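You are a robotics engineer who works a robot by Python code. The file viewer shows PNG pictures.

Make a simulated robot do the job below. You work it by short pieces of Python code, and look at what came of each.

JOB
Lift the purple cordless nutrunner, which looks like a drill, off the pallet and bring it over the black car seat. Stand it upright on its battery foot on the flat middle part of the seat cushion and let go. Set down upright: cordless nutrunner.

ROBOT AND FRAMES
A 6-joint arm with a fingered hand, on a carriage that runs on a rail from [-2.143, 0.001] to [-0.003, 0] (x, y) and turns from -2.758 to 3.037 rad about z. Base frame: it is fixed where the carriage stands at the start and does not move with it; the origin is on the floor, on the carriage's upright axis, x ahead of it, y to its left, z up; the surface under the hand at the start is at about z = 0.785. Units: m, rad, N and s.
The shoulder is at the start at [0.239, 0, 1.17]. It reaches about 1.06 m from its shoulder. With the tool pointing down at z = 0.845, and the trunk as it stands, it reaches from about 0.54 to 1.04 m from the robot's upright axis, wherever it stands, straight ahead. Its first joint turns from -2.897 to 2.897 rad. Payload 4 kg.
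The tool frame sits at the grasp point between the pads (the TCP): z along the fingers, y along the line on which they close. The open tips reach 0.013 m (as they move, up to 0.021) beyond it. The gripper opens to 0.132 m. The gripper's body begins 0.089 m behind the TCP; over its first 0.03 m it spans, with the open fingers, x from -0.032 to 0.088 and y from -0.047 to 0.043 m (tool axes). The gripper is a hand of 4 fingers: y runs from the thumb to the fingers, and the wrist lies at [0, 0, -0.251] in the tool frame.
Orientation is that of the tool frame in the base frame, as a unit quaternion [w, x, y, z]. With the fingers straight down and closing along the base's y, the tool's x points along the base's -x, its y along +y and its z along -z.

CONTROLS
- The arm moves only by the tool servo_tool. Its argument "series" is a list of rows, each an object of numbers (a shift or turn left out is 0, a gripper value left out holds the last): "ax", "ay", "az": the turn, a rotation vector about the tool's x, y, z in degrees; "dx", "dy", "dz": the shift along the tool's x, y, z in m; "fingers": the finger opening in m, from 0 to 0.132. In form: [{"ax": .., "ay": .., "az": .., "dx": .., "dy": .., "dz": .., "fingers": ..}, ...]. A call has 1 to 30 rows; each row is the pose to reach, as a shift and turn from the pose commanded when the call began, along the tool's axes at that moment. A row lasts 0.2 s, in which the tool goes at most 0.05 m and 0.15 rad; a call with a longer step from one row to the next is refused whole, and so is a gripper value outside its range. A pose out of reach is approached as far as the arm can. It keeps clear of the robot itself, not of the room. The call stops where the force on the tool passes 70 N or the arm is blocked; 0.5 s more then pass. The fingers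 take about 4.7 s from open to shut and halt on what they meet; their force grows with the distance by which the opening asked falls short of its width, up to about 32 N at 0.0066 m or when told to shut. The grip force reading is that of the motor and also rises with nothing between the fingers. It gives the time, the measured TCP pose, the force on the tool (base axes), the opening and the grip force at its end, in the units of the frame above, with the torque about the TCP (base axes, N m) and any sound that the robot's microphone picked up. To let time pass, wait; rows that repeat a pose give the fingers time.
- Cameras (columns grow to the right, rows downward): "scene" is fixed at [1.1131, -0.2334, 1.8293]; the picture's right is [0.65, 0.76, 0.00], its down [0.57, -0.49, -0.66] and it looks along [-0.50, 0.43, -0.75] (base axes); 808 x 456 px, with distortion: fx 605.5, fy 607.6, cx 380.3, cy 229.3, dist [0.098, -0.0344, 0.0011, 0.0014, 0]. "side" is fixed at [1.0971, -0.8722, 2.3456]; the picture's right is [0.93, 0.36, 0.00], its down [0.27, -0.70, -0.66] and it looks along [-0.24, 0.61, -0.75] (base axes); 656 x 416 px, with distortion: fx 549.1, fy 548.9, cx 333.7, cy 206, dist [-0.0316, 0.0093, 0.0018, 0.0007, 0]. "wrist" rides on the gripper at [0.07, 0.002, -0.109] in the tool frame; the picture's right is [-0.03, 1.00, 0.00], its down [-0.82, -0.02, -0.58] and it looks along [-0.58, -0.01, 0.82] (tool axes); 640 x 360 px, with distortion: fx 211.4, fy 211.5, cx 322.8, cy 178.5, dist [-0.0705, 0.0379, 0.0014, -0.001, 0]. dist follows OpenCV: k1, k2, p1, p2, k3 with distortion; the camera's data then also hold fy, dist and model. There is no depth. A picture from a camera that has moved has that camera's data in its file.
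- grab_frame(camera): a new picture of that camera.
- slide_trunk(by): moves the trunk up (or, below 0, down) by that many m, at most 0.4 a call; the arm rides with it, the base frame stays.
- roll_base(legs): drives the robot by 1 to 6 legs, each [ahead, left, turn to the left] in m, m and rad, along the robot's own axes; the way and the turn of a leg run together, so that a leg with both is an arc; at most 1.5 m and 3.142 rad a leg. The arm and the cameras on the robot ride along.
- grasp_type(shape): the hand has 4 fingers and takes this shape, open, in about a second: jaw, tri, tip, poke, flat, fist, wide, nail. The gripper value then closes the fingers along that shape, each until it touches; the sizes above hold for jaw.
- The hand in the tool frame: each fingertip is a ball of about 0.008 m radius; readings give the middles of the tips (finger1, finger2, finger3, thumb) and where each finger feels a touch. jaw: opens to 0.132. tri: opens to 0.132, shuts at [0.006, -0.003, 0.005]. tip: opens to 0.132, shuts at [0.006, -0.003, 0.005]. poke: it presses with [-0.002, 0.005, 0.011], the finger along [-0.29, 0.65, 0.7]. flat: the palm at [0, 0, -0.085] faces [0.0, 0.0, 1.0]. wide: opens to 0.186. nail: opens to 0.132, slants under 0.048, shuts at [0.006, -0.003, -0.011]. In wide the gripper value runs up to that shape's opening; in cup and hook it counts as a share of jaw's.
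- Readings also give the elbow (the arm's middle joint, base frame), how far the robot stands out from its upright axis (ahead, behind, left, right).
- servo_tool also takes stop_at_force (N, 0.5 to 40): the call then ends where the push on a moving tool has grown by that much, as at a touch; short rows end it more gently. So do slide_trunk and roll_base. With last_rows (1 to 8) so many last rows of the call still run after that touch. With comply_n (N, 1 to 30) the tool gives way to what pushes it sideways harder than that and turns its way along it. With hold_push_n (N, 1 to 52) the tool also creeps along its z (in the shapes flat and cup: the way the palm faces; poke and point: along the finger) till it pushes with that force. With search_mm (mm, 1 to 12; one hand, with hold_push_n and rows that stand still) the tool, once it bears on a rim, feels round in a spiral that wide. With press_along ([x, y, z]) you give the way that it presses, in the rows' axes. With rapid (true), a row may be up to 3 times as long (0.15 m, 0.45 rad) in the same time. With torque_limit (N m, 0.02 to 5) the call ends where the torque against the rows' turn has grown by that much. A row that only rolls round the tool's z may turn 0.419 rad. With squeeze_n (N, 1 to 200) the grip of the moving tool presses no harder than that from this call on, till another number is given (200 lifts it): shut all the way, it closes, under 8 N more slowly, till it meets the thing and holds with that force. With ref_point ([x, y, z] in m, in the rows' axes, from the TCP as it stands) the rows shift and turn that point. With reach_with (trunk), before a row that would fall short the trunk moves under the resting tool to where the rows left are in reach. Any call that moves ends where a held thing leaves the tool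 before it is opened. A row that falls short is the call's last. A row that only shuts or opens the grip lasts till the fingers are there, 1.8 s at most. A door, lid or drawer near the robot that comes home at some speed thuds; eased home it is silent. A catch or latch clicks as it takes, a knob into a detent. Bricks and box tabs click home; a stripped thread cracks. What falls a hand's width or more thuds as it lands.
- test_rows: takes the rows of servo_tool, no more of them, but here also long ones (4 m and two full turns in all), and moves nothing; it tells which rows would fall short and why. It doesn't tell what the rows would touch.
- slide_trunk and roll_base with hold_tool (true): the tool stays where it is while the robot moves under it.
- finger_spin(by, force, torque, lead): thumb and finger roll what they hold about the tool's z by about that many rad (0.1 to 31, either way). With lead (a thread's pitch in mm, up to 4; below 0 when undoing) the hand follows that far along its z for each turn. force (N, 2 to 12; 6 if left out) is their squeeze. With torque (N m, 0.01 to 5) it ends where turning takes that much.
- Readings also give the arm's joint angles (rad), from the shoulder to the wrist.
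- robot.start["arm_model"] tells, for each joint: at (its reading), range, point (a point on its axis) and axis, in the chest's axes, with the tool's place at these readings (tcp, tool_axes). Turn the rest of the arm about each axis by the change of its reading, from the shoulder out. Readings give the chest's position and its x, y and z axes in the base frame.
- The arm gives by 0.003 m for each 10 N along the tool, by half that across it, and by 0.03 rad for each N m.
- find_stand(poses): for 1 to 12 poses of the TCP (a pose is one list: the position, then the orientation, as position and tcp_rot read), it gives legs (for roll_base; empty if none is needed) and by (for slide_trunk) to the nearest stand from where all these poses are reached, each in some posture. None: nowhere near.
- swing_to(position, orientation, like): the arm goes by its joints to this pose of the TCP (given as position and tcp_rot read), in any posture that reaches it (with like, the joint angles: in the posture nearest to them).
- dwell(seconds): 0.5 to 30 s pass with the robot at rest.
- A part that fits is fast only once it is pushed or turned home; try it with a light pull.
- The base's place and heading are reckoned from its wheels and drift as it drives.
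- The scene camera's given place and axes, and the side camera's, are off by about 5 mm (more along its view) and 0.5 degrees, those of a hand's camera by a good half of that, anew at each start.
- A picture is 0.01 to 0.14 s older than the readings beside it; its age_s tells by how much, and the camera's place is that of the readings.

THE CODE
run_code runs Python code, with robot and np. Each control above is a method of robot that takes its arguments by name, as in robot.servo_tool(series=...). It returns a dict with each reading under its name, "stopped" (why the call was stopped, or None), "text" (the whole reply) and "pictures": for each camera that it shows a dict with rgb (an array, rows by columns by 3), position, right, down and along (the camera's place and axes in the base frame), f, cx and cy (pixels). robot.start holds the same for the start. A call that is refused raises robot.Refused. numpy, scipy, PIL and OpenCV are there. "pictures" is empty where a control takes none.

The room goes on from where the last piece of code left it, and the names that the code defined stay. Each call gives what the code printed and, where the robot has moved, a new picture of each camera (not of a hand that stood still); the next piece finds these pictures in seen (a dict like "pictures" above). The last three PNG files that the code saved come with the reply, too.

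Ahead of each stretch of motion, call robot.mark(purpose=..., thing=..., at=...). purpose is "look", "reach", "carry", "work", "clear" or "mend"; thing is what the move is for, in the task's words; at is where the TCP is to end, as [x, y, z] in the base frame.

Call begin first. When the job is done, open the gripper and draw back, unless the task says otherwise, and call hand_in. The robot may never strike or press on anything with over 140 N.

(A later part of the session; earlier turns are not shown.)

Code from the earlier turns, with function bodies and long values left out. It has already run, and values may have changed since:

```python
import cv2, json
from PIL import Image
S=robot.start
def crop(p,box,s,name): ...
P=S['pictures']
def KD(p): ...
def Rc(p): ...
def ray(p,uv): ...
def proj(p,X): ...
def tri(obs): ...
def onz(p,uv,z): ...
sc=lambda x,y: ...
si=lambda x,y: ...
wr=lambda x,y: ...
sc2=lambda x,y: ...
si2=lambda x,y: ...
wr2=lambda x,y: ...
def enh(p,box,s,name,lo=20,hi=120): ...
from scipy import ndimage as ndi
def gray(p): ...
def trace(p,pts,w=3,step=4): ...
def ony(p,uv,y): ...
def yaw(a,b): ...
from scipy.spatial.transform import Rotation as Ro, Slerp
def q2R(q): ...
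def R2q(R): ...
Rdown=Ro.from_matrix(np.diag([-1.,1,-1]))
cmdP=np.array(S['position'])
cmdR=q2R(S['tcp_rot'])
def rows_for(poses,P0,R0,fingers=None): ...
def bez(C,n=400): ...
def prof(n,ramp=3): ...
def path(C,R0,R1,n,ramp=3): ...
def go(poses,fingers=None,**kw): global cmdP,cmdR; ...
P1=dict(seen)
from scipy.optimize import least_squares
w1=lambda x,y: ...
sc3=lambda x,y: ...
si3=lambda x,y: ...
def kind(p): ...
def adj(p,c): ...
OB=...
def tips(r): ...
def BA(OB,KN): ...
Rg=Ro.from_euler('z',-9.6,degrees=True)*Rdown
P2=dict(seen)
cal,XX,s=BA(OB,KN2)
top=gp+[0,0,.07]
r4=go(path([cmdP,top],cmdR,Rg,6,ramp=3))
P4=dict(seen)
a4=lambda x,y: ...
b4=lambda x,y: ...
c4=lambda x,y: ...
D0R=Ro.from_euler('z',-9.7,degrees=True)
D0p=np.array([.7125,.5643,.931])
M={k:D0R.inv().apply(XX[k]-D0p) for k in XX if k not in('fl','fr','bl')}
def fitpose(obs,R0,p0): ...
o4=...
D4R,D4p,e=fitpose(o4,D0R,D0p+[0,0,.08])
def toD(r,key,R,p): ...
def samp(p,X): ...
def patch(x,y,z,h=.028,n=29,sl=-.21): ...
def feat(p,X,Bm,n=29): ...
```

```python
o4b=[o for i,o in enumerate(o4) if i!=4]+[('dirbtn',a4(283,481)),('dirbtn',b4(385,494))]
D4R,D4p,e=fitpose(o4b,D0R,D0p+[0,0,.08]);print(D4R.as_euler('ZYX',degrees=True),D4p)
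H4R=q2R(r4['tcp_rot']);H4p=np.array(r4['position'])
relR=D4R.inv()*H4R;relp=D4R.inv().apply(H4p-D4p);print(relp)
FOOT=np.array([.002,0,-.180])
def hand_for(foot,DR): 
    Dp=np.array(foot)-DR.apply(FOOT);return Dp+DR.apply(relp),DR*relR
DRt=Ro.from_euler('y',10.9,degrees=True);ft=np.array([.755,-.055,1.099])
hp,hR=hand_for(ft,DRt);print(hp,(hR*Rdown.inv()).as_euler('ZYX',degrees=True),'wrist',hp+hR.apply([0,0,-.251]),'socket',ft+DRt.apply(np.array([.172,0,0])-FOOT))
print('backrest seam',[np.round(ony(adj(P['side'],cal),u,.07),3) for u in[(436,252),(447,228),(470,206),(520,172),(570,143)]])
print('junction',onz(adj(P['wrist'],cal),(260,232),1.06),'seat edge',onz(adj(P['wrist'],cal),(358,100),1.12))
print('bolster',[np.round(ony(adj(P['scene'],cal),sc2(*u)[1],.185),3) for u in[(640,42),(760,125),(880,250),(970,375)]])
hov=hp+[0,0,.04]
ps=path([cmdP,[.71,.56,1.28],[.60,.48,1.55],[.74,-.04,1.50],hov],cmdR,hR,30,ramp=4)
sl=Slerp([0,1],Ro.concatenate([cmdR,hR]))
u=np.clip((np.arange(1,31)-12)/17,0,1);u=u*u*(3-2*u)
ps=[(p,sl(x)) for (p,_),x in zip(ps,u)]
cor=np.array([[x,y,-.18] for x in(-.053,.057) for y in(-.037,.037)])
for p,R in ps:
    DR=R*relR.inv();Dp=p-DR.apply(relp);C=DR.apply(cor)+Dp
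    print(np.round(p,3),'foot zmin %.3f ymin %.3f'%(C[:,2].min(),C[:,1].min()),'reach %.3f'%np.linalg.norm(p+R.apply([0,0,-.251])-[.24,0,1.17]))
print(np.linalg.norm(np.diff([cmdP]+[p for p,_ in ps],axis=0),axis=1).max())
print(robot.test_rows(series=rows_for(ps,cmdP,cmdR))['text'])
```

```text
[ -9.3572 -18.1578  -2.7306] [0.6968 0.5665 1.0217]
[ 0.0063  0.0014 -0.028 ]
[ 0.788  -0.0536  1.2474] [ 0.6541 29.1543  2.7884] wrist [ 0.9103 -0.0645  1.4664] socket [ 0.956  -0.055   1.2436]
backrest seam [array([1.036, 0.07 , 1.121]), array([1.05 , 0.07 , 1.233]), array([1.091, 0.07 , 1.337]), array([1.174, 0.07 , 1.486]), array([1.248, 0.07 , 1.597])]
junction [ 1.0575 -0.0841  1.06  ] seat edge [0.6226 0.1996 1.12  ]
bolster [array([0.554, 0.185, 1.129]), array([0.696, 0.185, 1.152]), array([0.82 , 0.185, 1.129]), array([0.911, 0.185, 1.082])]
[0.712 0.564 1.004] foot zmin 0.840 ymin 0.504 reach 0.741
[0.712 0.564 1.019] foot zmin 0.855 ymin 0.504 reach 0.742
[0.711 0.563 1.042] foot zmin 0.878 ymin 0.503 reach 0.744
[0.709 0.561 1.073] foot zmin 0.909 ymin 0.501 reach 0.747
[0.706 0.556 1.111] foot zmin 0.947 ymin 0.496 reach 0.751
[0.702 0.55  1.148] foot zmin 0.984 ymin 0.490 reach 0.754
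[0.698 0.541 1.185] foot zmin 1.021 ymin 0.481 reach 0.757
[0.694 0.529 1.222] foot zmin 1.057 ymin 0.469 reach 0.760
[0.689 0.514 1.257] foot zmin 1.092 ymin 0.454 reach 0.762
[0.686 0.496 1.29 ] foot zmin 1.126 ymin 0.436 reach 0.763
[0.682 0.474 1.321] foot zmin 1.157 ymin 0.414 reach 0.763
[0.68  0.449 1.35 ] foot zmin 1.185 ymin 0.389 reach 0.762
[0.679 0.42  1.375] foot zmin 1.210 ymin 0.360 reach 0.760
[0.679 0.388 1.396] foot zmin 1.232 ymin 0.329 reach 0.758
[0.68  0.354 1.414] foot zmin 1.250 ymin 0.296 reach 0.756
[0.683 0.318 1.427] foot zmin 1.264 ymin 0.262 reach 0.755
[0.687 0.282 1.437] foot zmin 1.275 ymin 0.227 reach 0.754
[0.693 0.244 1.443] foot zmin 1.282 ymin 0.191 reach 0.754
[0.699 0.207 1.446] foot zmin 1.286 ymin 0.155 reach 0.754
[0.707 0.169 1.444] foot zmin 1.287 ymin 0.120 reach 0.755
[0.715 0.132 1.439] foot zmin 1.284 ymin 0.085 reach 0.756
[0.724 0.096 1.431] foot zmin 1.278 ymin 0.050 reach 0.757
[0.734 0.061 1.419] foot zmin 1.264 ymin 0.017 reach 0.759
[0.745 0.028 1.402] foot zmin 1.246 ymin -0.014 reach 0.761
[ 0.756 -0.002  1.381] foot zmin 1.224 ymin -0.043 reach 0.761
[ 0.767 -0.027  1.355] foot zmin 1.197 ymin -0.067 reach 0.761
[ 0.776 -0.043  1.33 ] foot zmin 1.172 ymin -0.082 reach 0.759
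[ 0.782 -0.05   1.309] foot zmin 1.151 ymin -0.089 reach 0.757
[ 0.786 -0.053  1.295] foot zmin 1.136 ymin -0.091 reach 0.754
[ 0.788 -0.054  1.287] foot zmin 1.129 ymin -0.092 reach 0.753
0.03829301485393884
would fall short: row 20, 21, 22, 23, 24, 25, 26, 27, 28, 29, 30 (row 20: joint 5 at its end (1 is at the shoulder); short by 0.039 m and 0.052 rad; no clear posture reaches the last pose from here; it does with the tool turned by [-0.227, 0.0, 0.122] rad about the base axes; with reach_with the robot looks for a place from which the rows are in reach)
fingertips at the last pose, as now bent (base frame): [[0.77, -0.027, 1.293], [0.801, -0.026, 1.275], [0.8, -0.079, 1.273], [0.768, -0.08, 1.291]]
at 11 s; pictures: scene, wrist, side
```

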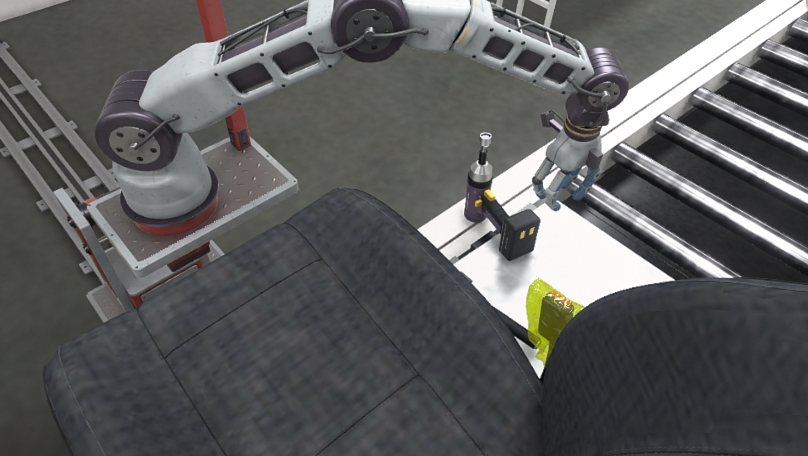

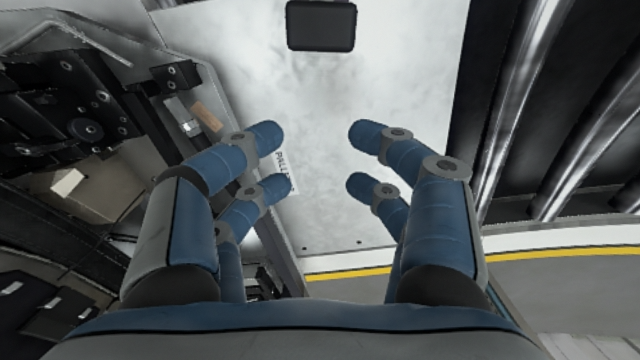

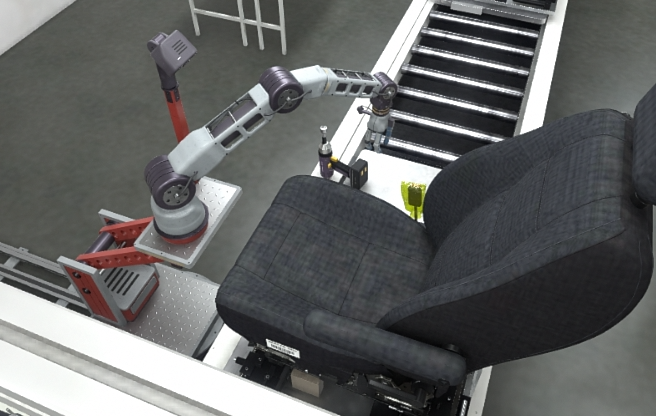

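```python
r5=robot.dwell(seconds=1.0);print(r5['text'])
P5={k:robot.grab_frame(camera=k)['pictures'][k] for k in('scene','side','wrist')}
crop(P5['scene'],(430,115,590,285),6,'a.png');crop(P5['side'],(295,110,395,210),10,'b.png');crop(P5['wrist'],(220,0,420,200),5,'c.png')
```

```text
t: 11.9
position: [0.7131, 0.5645, 0.9974]
tcp_rot: [0.001, 0.086, 0.996, -0.003]
contact_force: [-0.6, -0.3, -0.2]
mean force: [0.25, 0.11, -0.12]
ft_torque: [-0.03, 0.0, -0.01]
opening: 0.0385
grasp_force: 0.0
shape: jaw
fingertips: [[0.0178, 0.0265, 0.0045], [-0.0176, 0.0271, 0.0041], [-0.0175, -0.0259, 0.0041], [0.02, -0.0272, 0.0056]]
joint angles: [-0.874, 0.997, 0.0, 0.997, -0.002, 1.152, -0.525]
elbow: [0.4811, 0.2918, 1.3672]
trunk travel left (down, up): [-0.485, 0.143]
robot x, y, heading: [0.0021, -0.0022, -0.001]
stands out: [0.771, 2.373, 0.632, 0.238]
chest position: [0.2399, -0.0007, 1.1696]
chest axes: [[1.0, 0.0, 0.0], [0.0, 1.0, 0.0], [0.0, 0.0, 1.0]]
at 12 s; pictures: scene, wrist, side, a.png, b.png, c.png
```

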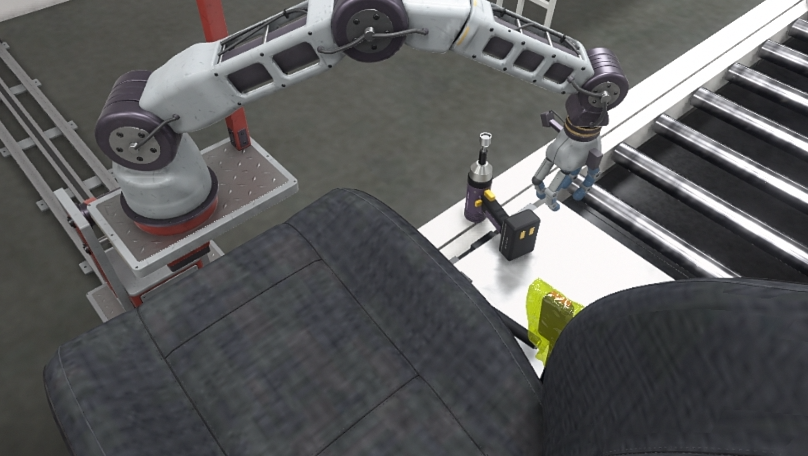

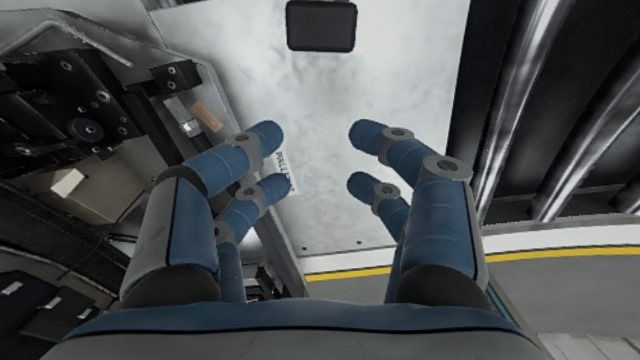

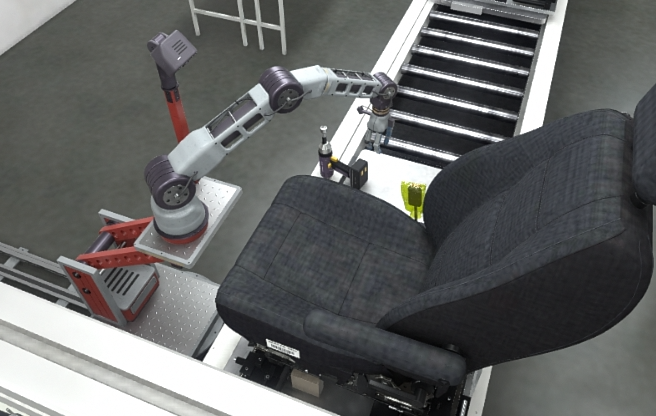

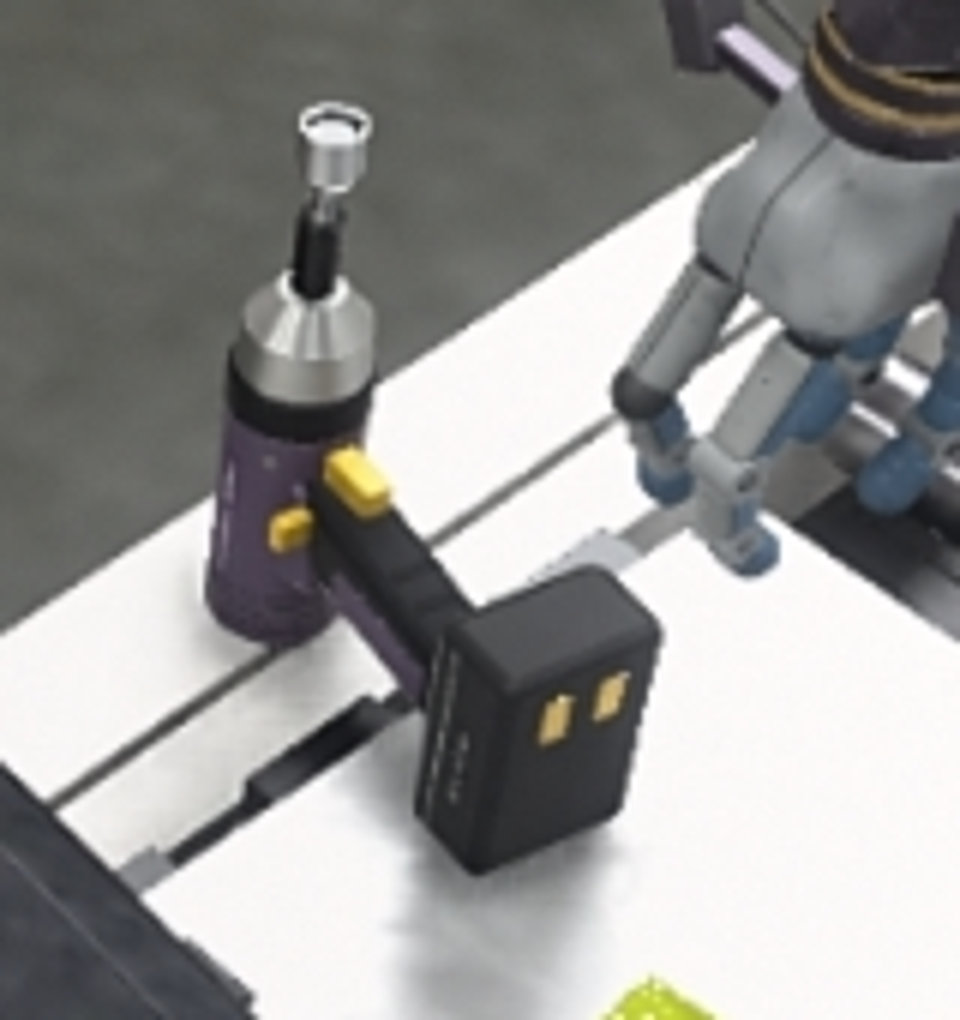

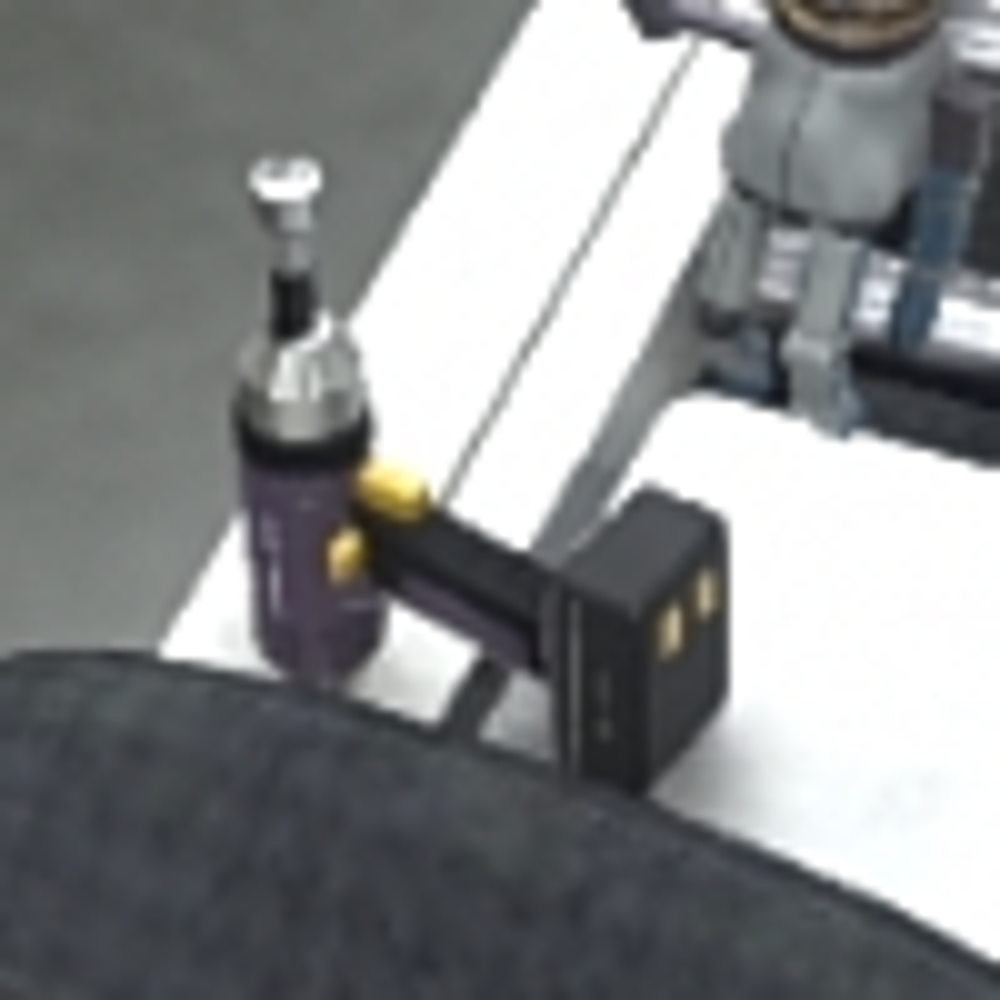

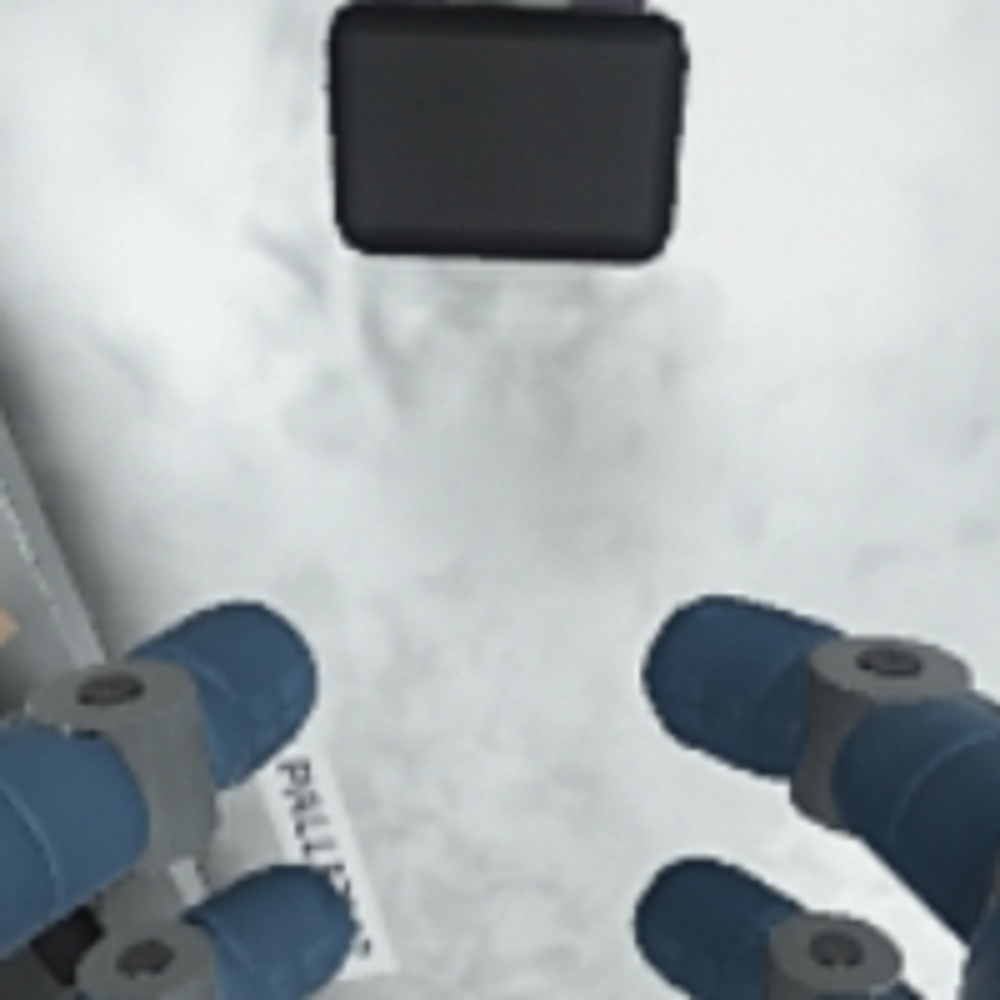

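```python
a5=lambda x,y:(P5['scene'],np.array([430+x/6-.5,115+y/6-.5]))
b5=lambda x,y:(P5['side'],np.array([295+x/10-.5,110+y/10-.5]))
c5=lambda x,y:(P5['wrist'],np.array([220+x/5-.5,y/5-.5]))
M['bfc']=np.array([.055,0,-.159])
o5=[('socketmid',a5(332,147)),('socketmid',b5(287,196)),('screw2',a5(269,461)),('dirbtn',a5(284,534)),('dirbtn',b5(343,560)),('bfc',a5(552,628)),('bfc',b5(640,550)),('bfc',c5(506,135))]
R5=D0R*Ro.from_euler('y',-88,degrees=True)
D5R,D5p,e=fitpose(o5,R5,np.array([.49,.59,.85]));print((D5R*Ro.from_euler('y',90,degrees=True)).as_euler('ZYX',degrees=True),D5p,np.round(e,1).tolist())
def circ(x,r,n=40):
    t=np.linspace(0,2*np.pi,n);return np.c_[np.full(n,x),r*np.cos(t),r*np.sin(t)]
def boxl(x0,x1,h,z0,z1):
    L=[np.array([[x0,-h,z],[x1,-h,z],[x1,h,z],[x0,h,z],[x0,-h,z]]) for z in(z0,z1)]
    return L+[np.array([[x,y,z0],[x,y,z1]]) for x in(x0,x1) for y in(-h,h)]
WF=[circ(-.076,.0235),circ(-.070,.027),circ(.036,.028),circ(.052,.028),circ(.147,.012),circ(.170,.012)]+boxl(-.05,.055,.035,-.18,-.138)
def over(p,R,t,box,s,name,WF_=None):
    im=np.array(Image.fromarray(p['rgb']).crop(box).resize(((box[2]-box[0])*s,(box[3]-box[1])*s),Image.BICUBIC))
    for L in (WF_ or WF):
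        uv=(proj(adj(p,cal),R.apply(L)+t)+.5-box[:2])*s
        cv2.polylines(im,[np.round(uv).astype(np.int32)],False,(255,40,40),1,cv2.LINE_AA)
    Image.fromarray(im).save(name)
over(P5['scene'],D5R,D5p,(430,115,590,285),6,'a.png');over(P5['side'],D5R,D5p,(295,110,395,210),10,'b.png');over(P['scene'],D0R,D0p,(480,160,660,340),6,'c.png')
def tric(obs): return tri([(adj(p,cal),np.array(uv,float)) for p,uv in obs])
print('post foot',tric([(P['scene'],(241,148)),(P['side'],(194,181))]),'plate corner',tric([(P['scene'],(297,181)),(P['side'],(241,187))]))
```

```text
[-15.3499  -4.0006   1.2695] [0.4908 0.6201 0.7886] [[0.3, 1.0], [0.5, 0.4], [-5.1, -6.6], [1.1, 0.9], [0.9, 0.1], [-0.1, -0.5], [0.2, -0.4], [-0.2, -0.2]]
post foot (array([0.1537, 0.1971, 0.9468]), [[0.1, -0.5], [0.1, 0.3]]) plate corner (array([0.3302, 0.2205, 0.9623]), [[-0.0, 0.1], [-0.0, -0.1]])
at 12 s; pictures: a.png, b.png, c.png
```

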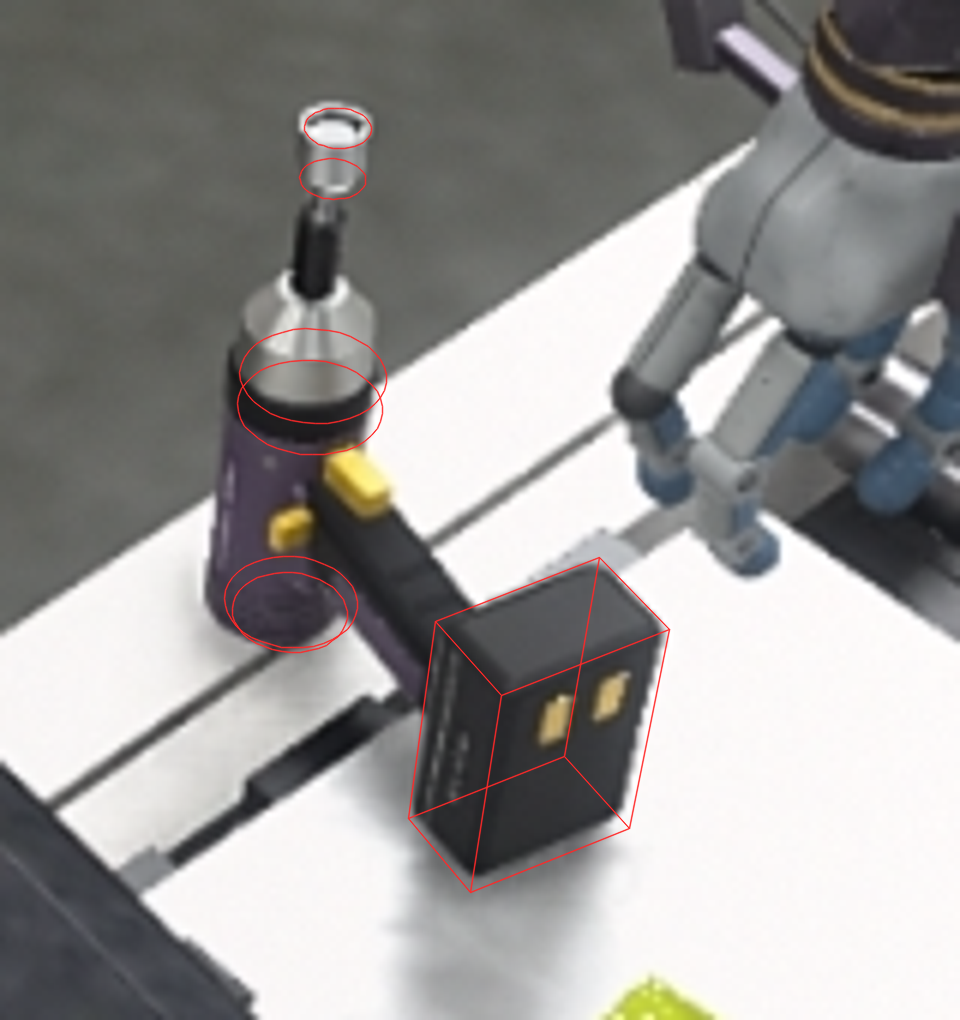

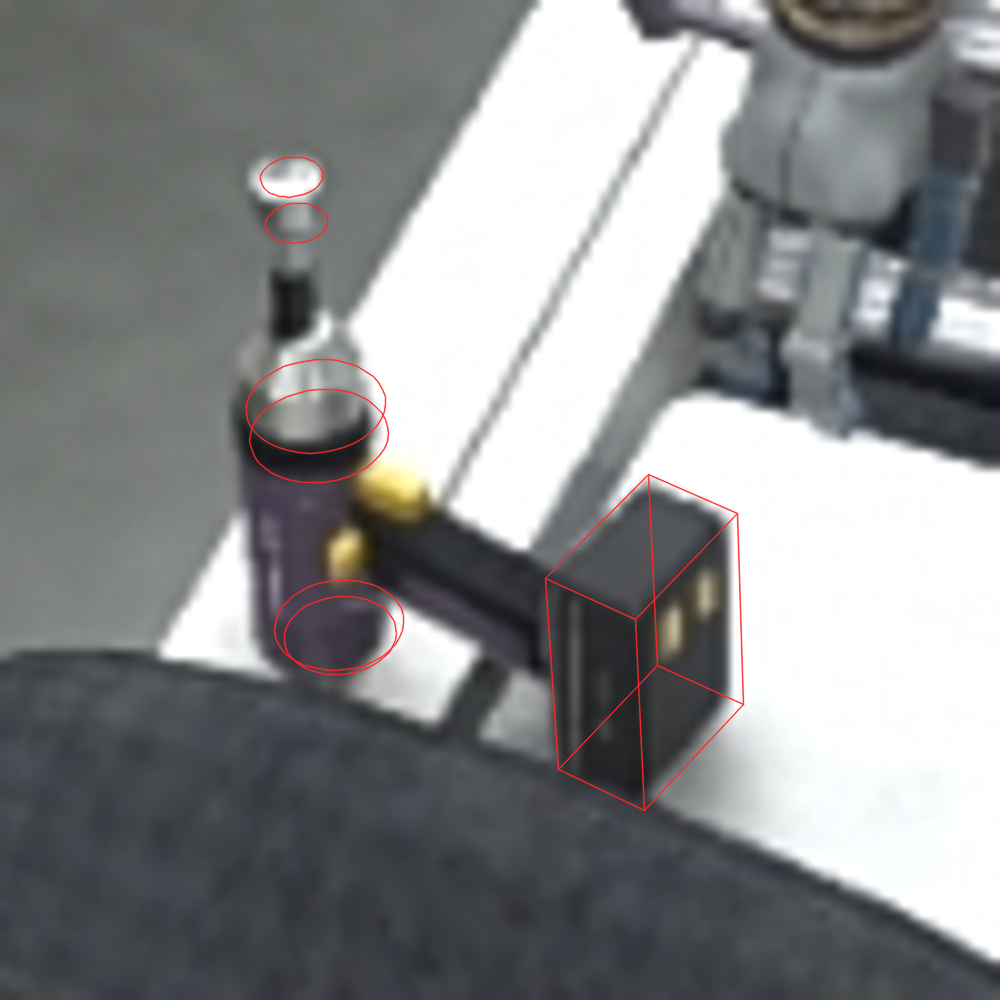

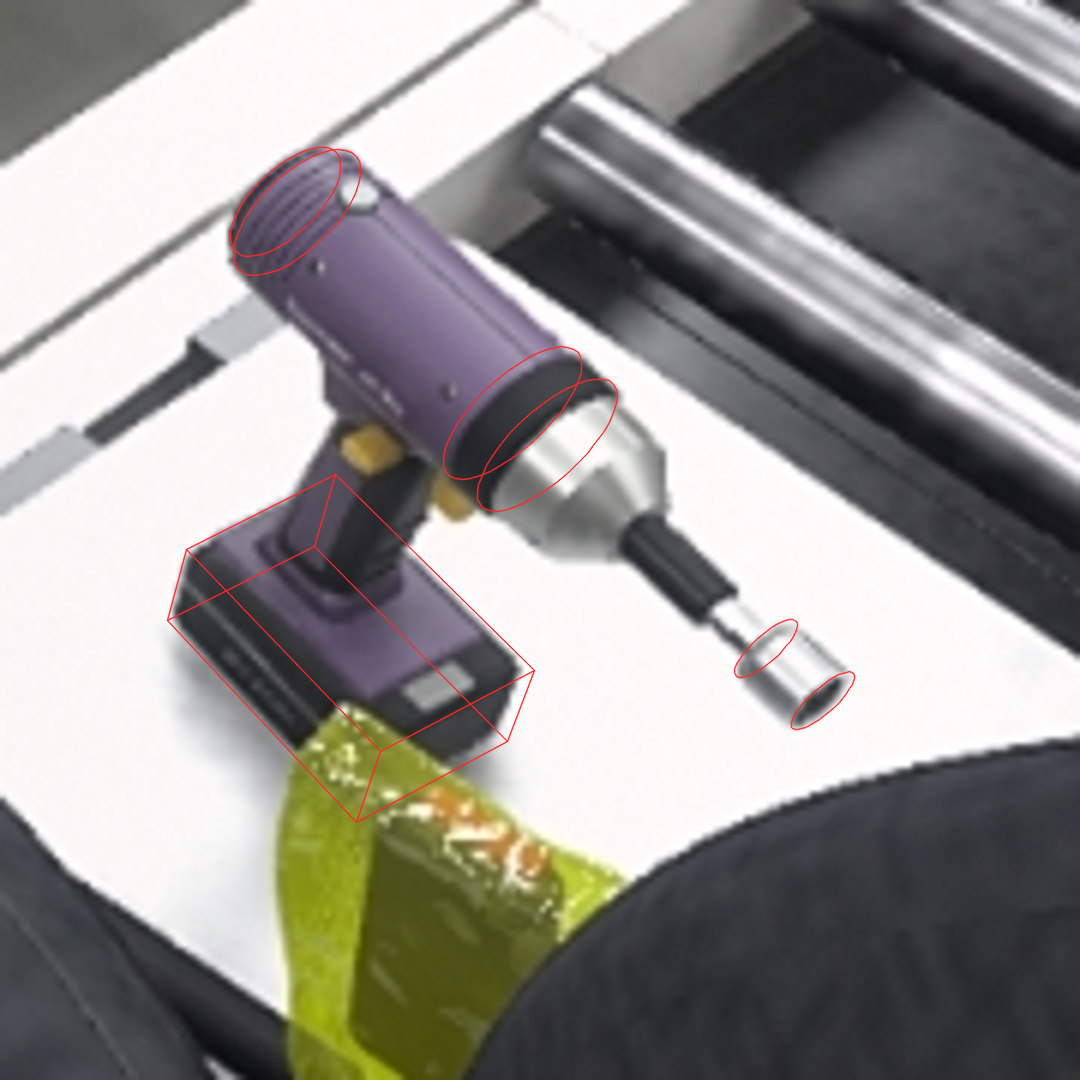

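```python
def edge_pts(p,segs,w=2.0,step=1.5):
    g=p['rgb'].astype(float).mean(2);out=[]
    for a,b in segs:
        a=np.array(a,float);b=np.array(b,float);L=np.linalg.norm(b-a);t=(b-a)/L;n=np.array([-t[1],t[0]])
        for s in np.linspace(0,L,max(2,min(8,int(L/step)))):
            offs=np.arange(-w,w+.01,.05);q=a+t*s+offs[:,None]*n
            v=ndi.map_coordinates(g,[q[:,1],q[:,0]],order=1,mode='nearest');mid=(v[0]+v[-1])/2
            out.append(q[np.argmin(abs(v-mid))])
    return np.array(out)
EE=[]
def addE(pose,part,f,segs,w=2.0):
    p=f(0,0)[0];pts=edge_pts(p,[(f(*a)[1],f(*b)[1]) for a,b in segs],w)
    q=adj(p,cal);EE.append((pose,part,np.array(q['position']),np.array([ray(q,u)[1] for u in pts]),kind(p)))
addE(5,'h',a5,[((215,510),(206,590)),((371,400),(365,440)),((228,375),(222,420))])
addE(5,'h',a5,[((215,618),(232,631)),((240,636),(262,642)),((305,638),(325,626))])
addE(5,'b',a5,[((490,878),(600,824)),((624,800),(658,670)),((420,815),(465,868)),((422,730),(416,795)),((630,594),(654,618))])
addE(5,'h',b5,[((246,535),(254,635)),((385,620),(385,645)),((372,420),(373,450))])
addE(5,'b',b5,[((660,780),(718,718)),((728,690),(728,540)),((665,492),(712,512))])
addE(5,'b',c5,[((329,40),(336,215)),((380,257),(625,266)),((688,70),(676,220))])
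addE(0,'b',sc,[((183,632),(290,740)),((186,570),(176,605)),((517,685),(503,722)),((490,738),(455,757))])
addE(0,'b',si,[((432,620),(472,568)),((480,545),(479,515)),((243,520),(240,548))])
addE(0,'b',wr,[((312,275),(235,460)),((335,260),(370,264)),((240,488),(270,504))])
addE(0,'h',w1,[((150,125),(154,235)),((417,125),(380,580))])
w2=lambda x,y:(P2['wrist'],np.array([x,y],float))
addE(0,'h',w2,[((242,35),(250,90)),((377,35),(360,215))],3)
addE(0,'h',sc,[((380,180),(400,198)),((465,258),(550,338)),((238,272),(250,285))])
addE(0,'h',wr,[((755,345),(600,625)),((582,305),(540,385))])
addE(0,'h',si,[((230,302),(290,330))])
addE(4,'b',a4,[((160,810),(345,918)),((385,920),(500,860)),((517,830),(521,780)),((149,725),(149,785))])
addE(4,'b',b4,[((350,815),(555,838)),((582,820),(632,752)),((320,750),(330,795)),((638,720),(628,675))])
addE(4,'h',c4,[((690,30),(665,370)),((220,30),(234,140))],3)
PT=[(5,'sock',a5(332,147)),(5,'sock',b5(287,196)),(4,'sock',a4(757,528)),(4,'sock',b4(788,403))]+[(0,'sock',o) for o in OB['socketmid']]+[(0,'led',o) for o in OB['led']]+[(4,'led',o) for k,o in o4 if k=='led']
def sdf(X,part,m):
    if part=='h':
        a=np.hypot(X[...,1],X[...,2])-m[6];b=np.maximum(m[7]-X[...,0],X[...,0]-.06)
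        return np.minimum(np.maximum(a,b),0)+np.hypot(np.maximum(a,0),np.maximum(b,0))
    c=np.array([(m[0]+m[1])/2,0,(m[3]+m[4])/2]);h=np.array([(m[1]-m[0])/2,m[2],(m[4]-m[3])/2])-m[5]
    q=abs(X-c)-h;return np.linalg.norm(np.maximum(q,0),axis=-1)+np.minimum(q.max(-1),0)-m[5]
def edge_res(E,R,t,m):
    _,part,o,d,k=E;o=R.inv().apply(o-t);d=R.inv().apply(d)
    c=np.array([0,0,-.16 if part=='b' else 0]);s0=(c-o)@d.T
    ss=s0[:,None]+np.linspace(-.09,.09,181);X=o+ss[...,None]*d[:,None]
    return (sdf(X,part,m).min(1)+[m[10],m[11],0][k])/(np.abs(s0)/[605,549,211][k]*.5+.0002)
m0=np.array([-.05,.055,.035,-.18,-.138,.006,.027,-.07,.158,.0278,0,0])
def poses_of(v):
    return {0:(Ro.from_euler('z',v[3])*D0R,D0p+v[:3]),4:(Ro.from_rotvec(v[4:7])*D4R,D4p+v[7:10]),5:(Ro.from_rotvec(v[10:13])*D5R,D5p+v[13:16])}
def res(v):
    m=m0+v[16:];Z=poses_of(v);out=[v[16:]/np.r_[[.006]*10,.001,.001]]
    for E in EE: out.append(edge_res(E,*Z[E[0]],m)*.6)
    for i,k,(p,uv) in PT:
        X=[m[8],0,0] if k=='sock' else [-.0466,0,m[9]]
        out.append((proj(adj(p,cal),Z[i][0].apply(X)+Z[i][1])[0]-uv)/.5)
    return np.concatenate(out)
s=least_squares(res,np.zeros(28),x_scale=.01,loss='soft_l1',diff_step=None)
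mm=m0+s.x[16:];Z=poses_of(s.x);print(mm,np.sqrt(np.mean(s.fun**2)))
for i in Z: print(i,(Z[i][0]*Ro.from_euler('y',90*(i==5),degrees=True)).as_euler('ZYX',degrees=True),Z[i][1])
print('pallet z',Z[0][1][2]+mm[3],'heel',Z[5][0].apply([mm[0],0,mm[3]])+Z[5][1],'cap',Z[5][0].apply([-.076,0,0])+Z[5][1])
WF=[circ(-.076,.0235),circ(mm[7],mm[6]),circ(.038,.028),circ(.052,.028),circ(.147,.012),circ(.170,.012)]+boxl(*mm[:5])
over(P5['scene'],*Z[5],(430,115,590,285),6,'a.png');over(P5['side'],*Z[5],(295,110,395,210),10,'b.png');over(P4['scene'],*Z[4],(500,120,660,290),6,'c.png')
```

```text
[-0.0512  0.0518  0.0351 -0.1816 -0.1395  0.006   0.0274 -0.0728  0.157
  0.0261 -0.0001 -0.0002] 0.5454473776836897
0 [-9.6011  0.      0.    ] [0.713  0.5644 0.9305]
4 [ -9.4486 -18.9148  -3.8483] [0.6965 0.5662 1.0261]
5 [-13.4192  -3.3361  -0.0376] [0.4875 0.6146 0.7947]
pallet z 0.7488810050967871 heel [0.6667 0.5718 0.7542] cap [0.4917 0.6135 0.7188]
at 12 s; pictures: a.png, b.png, c.png
```

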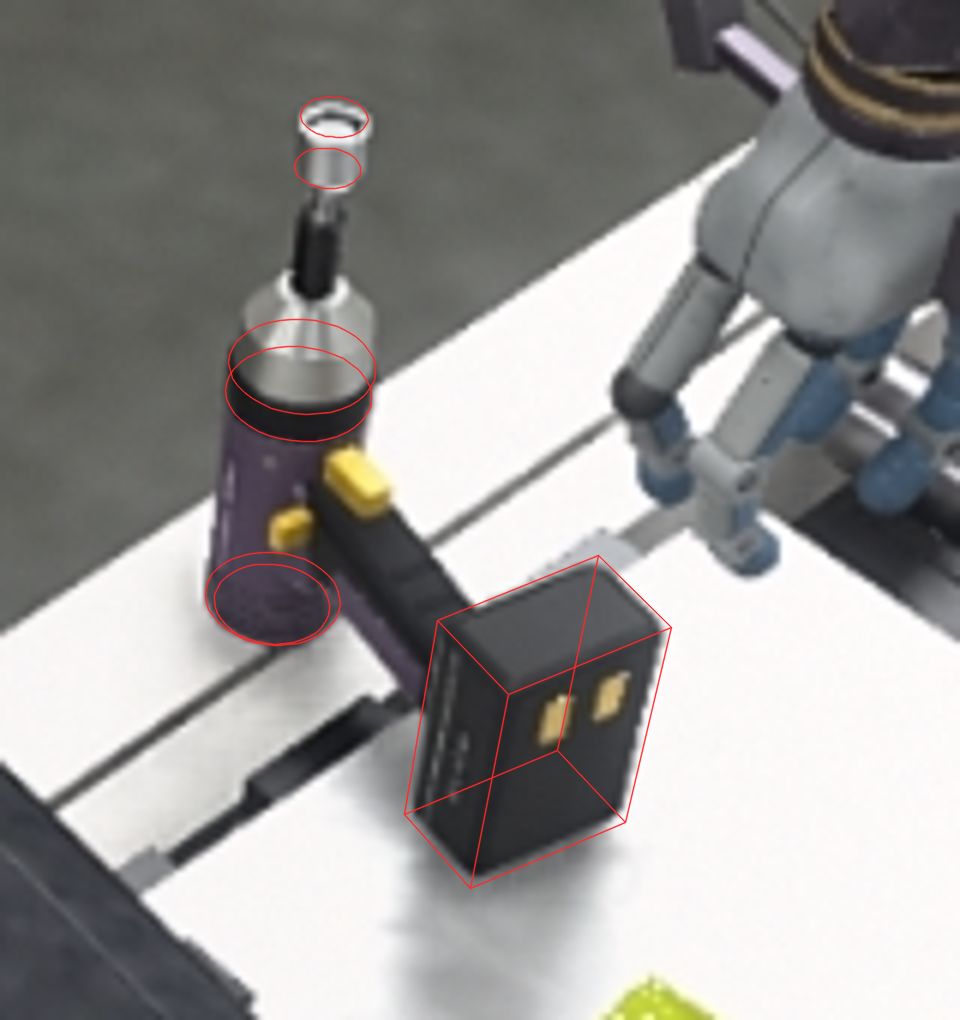

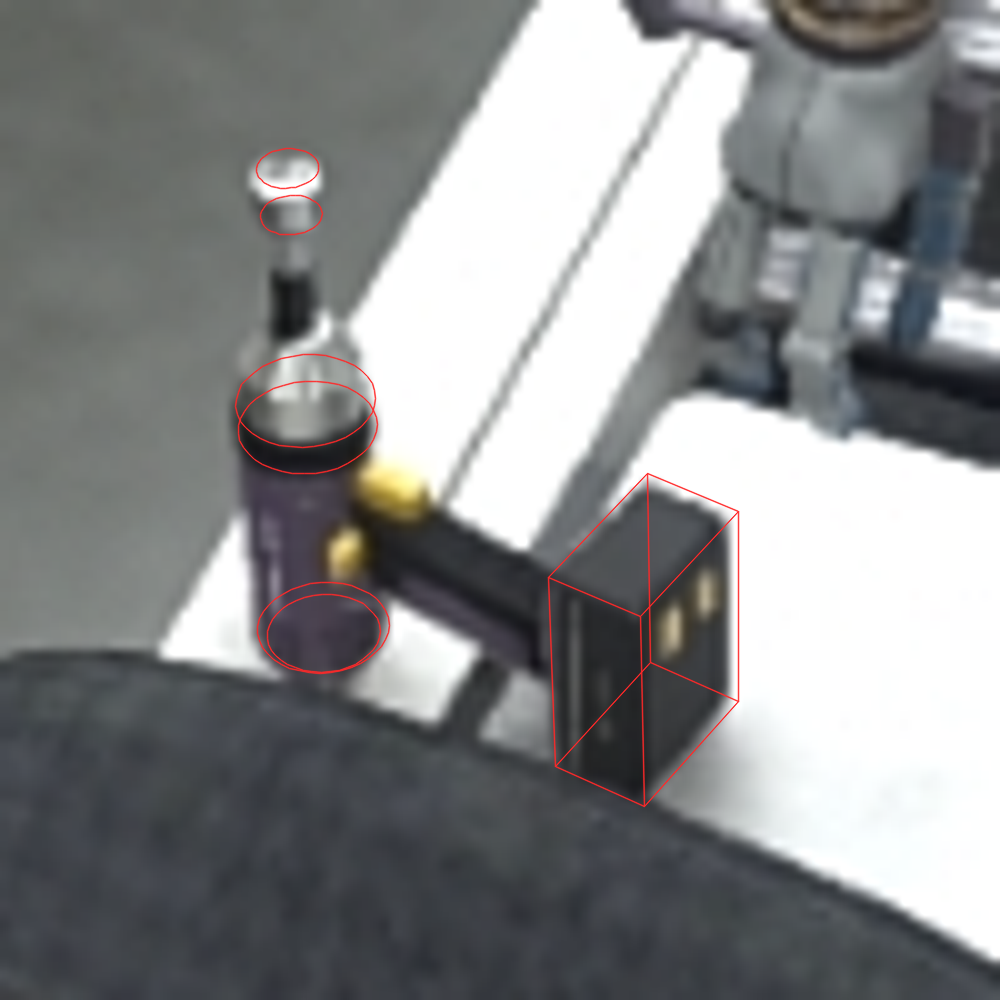

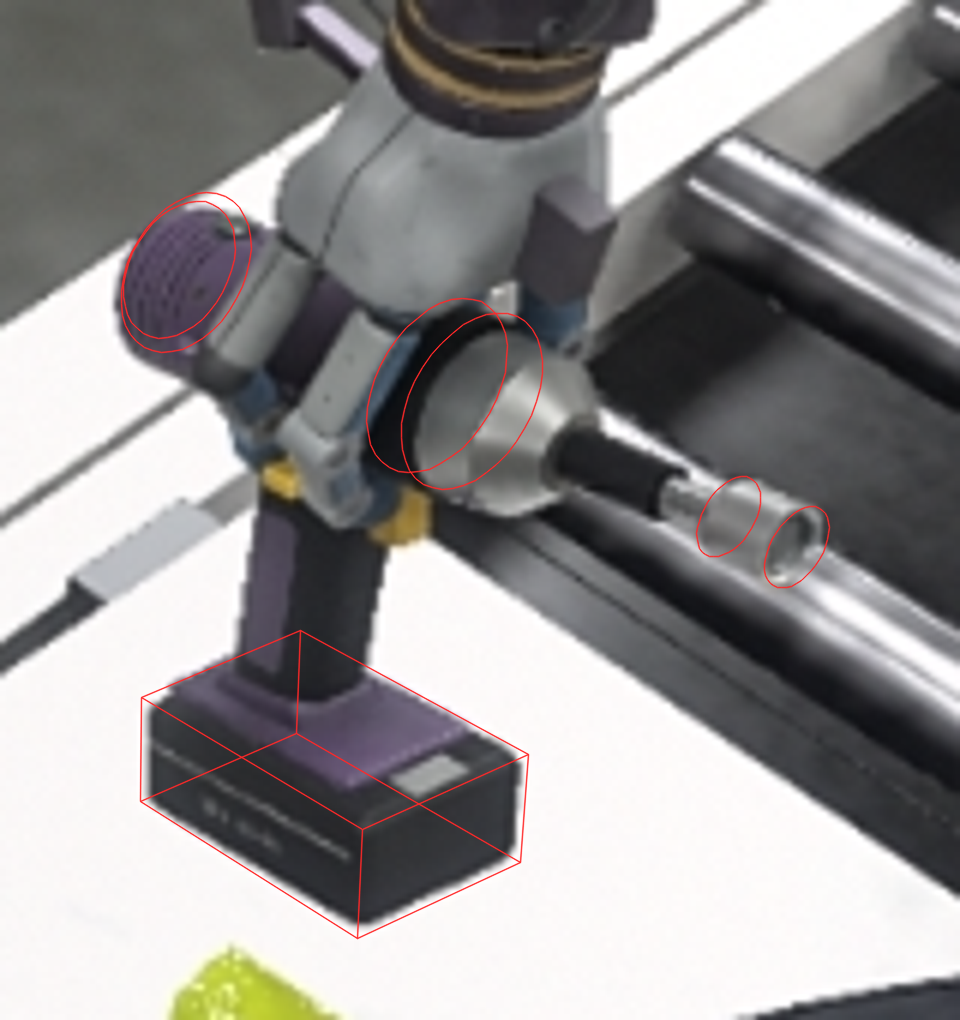

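```python
D5R,D5p=Z[5]
print('rail outer edge',[onz(adj(P5['scene'],cal),a5(*u)[1],.719) for u in[(10,628),(200,505),(400,375),(700,175)]],[onz(adj(P5['side'],cal),b5(*u)[1],.719) for u in[(165,640),(360,305),(530,15)]])
AM=S['arm_model'];CH=np.array(S['chest position'])
def fk(q):
    R=Ro.identity();t=np.zeros(3)
    for i in range(7):
        ax=np.array(AM['axis'][i])
        if np.linalg.norm(ax)<.5: continue
        Ri=Ro.from_rotvec(ax/np.linalg.norm(ax)*(q[i]-AM['at'][i]));pt=np.array(AM['point'][i])
        t=t+R.apply(pt-Ri.apply(pt));R=R*Ri
    return CH+R.apply(AM['tcp'])+t,R*Ro.from_matrix(np.array(AM['tool_axes']).T)
def ik(p,R,q0):
    def f(q):
        a,b=fk(q);return np.r_[a-p,.3*(b*R.inv()).as_rotvec(),1e-4*(q-q0)]
    s=least_squares(f,q0);return s.x,np.linalg.norm(s.fun[:6])
def joints(ps,q0):
    q=np.array(q0,float)
    for p,R in ps:
        q,e=ik(np.array(p),R,q);print(np.round(p,3),np.round(q,2),round(e,4))
def grip_rel(alpha,xd=.002,zd=-.001): return np.array([xd,0,zd]),Ro.from_euler('y',alpha,degrees=True)*Rdown
HEEL=np.array([mm[0],0,mm[3]])
cmdP,cmdR=top,Rg
for alpha in(0,4,8):
    gp_,gR_=grip_rel(alpha);Gp=D5p+D5R.apply(gp_);GR=D5R*gR_
    pre=Gp-GR.apply([0,0,.05])
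    ps=path([cmdP,[.52,.60,1.06],[.33,.645,1.10],[.385,.639,.83],pre],cmdR,GR,18)
    print(alpha,Gp,GR.apply([0,0,1]),robot.test_rows(series=rows_for(ps+[(Gp,GR)],cmdP,cmdR))['text'])
    if alpha==4: joints(ps+[(Gp,GR)],r5['joint angles'])
```

```text
rail outer edge [array([0.4322, 0.5219, 0.719 ]), array([0.4334, 0.6315, 0.719 ]), array([0.4345, 0.754 , 0.719 ]), array([0.4339, 0.9552, 0.719 ])] [array([0.432 , 0.5856, 0.719 ]), array([0.4323, 0.8075, 0.719 ]), array([0.4329, 1.0227, 0.719 ])]
0 [0.4883 0.6144 0.7968] [ 0.9711 -0.2317  0.0582] would fall short: row 12, 13, 14, 15, 16, 17, 18 (row 12: the arm would meet the robot's body; short by 0.037 m and 0.122 rad; another posture of the arm reaches the last pose; with reach_with the robot looks for a place from which the rows are in reach)
fingertips at the last pose, as now bent (base frame): [[0.5, 0.639, 0.778], [0.498, 0.64, 0.814], [0.486, 0.588, 0.814], [0.488, 0.587, 0.777]]
4 [0.4883 0.6144 0.7968] [ 0.9726 -0.2321 -0.0116] would fall short: row 12, 13, 14, 15, 16, 17, 18 (row 12: the arm would meet the robot's body; short by 0.029 m and 0.087 rad; another posture of the arm reaches the last pose; with reach_with the robot looks for a place from which the rows are in reach)
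fingertips at the last pose, as now bent (base frame): [[0.499, 0.64, 0.778], [0.5, 0.64, 0.814], [0.487, 0.588, 0.814], [0.486, 0.587, 0.777]]
[0.704 0.566 0.999] [-0.89  0.97  0.    1.04 -0.03  1.12 -0.5 ] 0.0
[0.688 0.569 1.005] [-0.93  0.93  0.    1.12 -0.08  1.06 -0.43] 0.0
[0.663 0.574 1.012] [-0.99  0.87 -0.    1.21 -0.17  1.   -0.32] 0.0
[0.629 0.58  1.021] [-1.07  0.82  0.    1.31 -0.31  0.96 -0.16] 0.0
[0.595 0.587 1.029] [-1.15  0.79 -0.    1.38 -0.44  0.95  0.02] 0.0
[0.561 0.594 1.034] [-1.24  0.77  0.    1.42 -0.57  0.97  0.19] 0.0
[0.527 0.602 1.037] [-1.33  0.78 -0.    1.44 -0.69  1.02  0.35] 0.0
[0.492 0.609 1.034] [-1.42  0.8  -0.    1.45 -0.78  1.09  0.48] 0.0
[0.459 0.617 1.025] [-1.5   0.85 -0.    1.43 -0.86  1.17  0.6 ] 0.0
[0.43  0.624 1.006] [-1.57  0.93 -0.    1.39 -0.92  1.26  0.7 ] 0.0
[0.41  0.629 0.978] [-1.62  1.03 -0.    1.33 -0.97  1.33  0.78] 0.0
[0.399 0.633 0.944] [-1.66  1.14 -0.    1.26 -1.03  1.41  0.85] 0.0
[0.397 0.634 0.909] [-1.67  1.26 -0.    1.18 -1.08  1.49  0.9 ] 0.0
[0.401 0.634 0.874] [-1.68  1.39  0.    1.07 -1.14  1.56  0.92] 0.0
[0.411 0.632 0.84 ] [-1.67  1.52  0.    0.94 -1.21  1.64  0.93] 0.0
[0.422 0.63  0.817] [-1.66  1.63  0.    0.82 -1.26  1.7   0.91] 0.0
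[0.433 0.628 0.803] [-1.65  1.7   0.    0.74 -1.31  1.74  0.9 ] 0.0
[0.44  0.626 0.797] [-1.64  1.74  0.    0.7  -1.33  1.75  0.89] 0.0
[0.488 0.614 0.797] [-1.57  1.7   0.    0.8  -1.38  1.7   0.94] 0.0
8 [0.4883 0.6144 0.7968] [ 0.9695 -0.2314 -0.0813] would fall short: row 12, 13, 14, 15, 16, 17, 18 (row 12: the arm would meet the robot's body; short by 0.019 m and 0.052 rad; another posture of the arm reaches the last pose; with reach_with the robot looks for a place from which the rows are in reach)
fingertips at the last pose, as now bent (base frame): [[0.498, 0.64, 0.778], [0.501, 0.639, 0.813], [0.488, 0.588, 0.814], [0.485, 0.587, 0.777]]
at 12 s; pictures: scene, wrist, side
```

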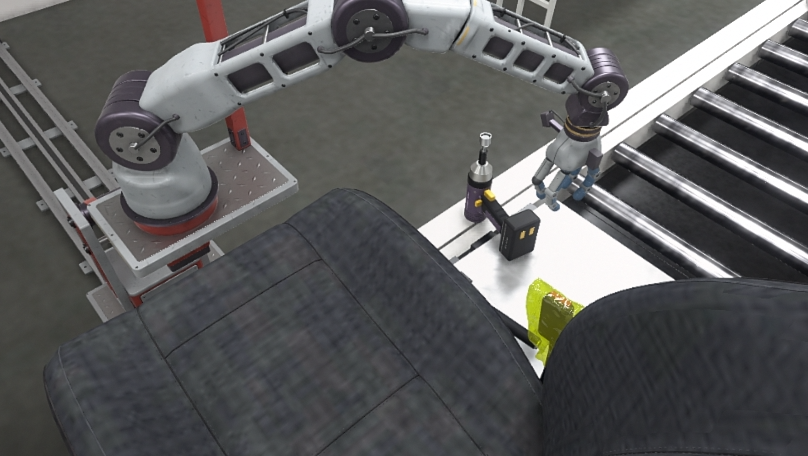

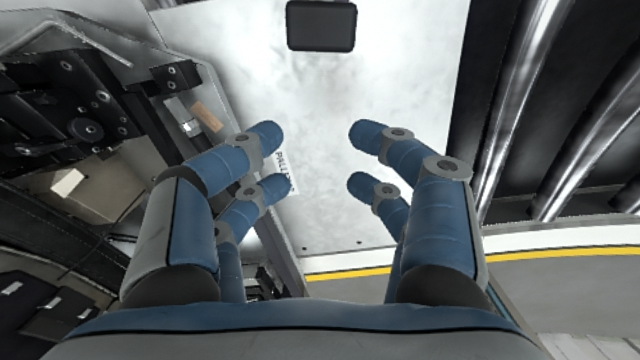

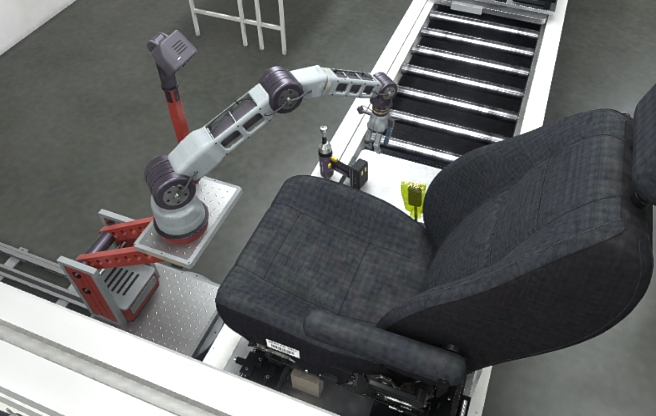

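```python
gp_,gR_=grip_rel(2);Gp=D5p+D5R.apply(gp_);GR=D5R*gR_;pre=Gp-GR.apply([0,0,.05])
UR=Ro.from_euler('z',-13.4,degrees=True);Up=np.array([.6667,.5718,.749])-UR.apply(HEEL)
FOOT=np.array([0,0,mm[3]]);Sp=ft-DRt.apply(FOOT)
L=[list(pre)+R2q(GR),list(Gp)+R2q(GR),list(Up+UR.apply(gp_))+R2q(UR*gR_),list(Sp+DRt.apply(gp_))+R2q(DRt*gR_)]
L=[[float(x) for x in l] for l in L]
for sub in(L[:2],L[:3],L): 
    r=robot.find_stand(poses=sub);print(r['legs'],r['by'])
for th in(.26,.35):
    T=Ro.from_euler('z',-th);print(th)
    joints([(T.apply(l[:3]),T*q2R(l[3:])) for l in L],[-1.3,1.6,0,.8,-1.3,1.7,.9])
```

```text
[[0.0, 0.0, 0.262]] -0.2
[[0.0, 0.0, 0.524]] -0.1
[[0.0, 0.0, 0.262]] -0.1
0.26
[0.586 0.492 0.796] [-1.37  1.62 -0.    1.06 -1.32  1.72  1.13] 0.0
[0.63  0.468 0.797] [-1.29  1.6   0.    1.13 -1.38  1.68  1.16] 0.0
[0.838 0.356 0.93 ] [-0.53  0.98  0.    1.23  0.04  0.95 -0.57] 0.0
[ 0.75  -0.257  1.276] [ 0.45  0.53  0.    1.14 -0.04  1.7  -1.76] 0.0
0.35
[0.628 0.437 0.796] [-1.27  1.59 -0.    1.16 -1.32  1.7   1.19] 0.0
[0.669 0.41  0.797] [-1.19  1.57 -0.    1.22 -1.39  1.66  1.22] 0.0
[0.867 0.279 0.93 ] [-0.41  0.96 -0.    1.27  0.04  0.93 -0.6 ] 0.0
[ 0.724 -0.323  1.276] [ 0.57  0.56 -0.    1.08 -0.05  1.72 -1.79] 0.0
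at 12 s; pictures: scene, wrist, side
```

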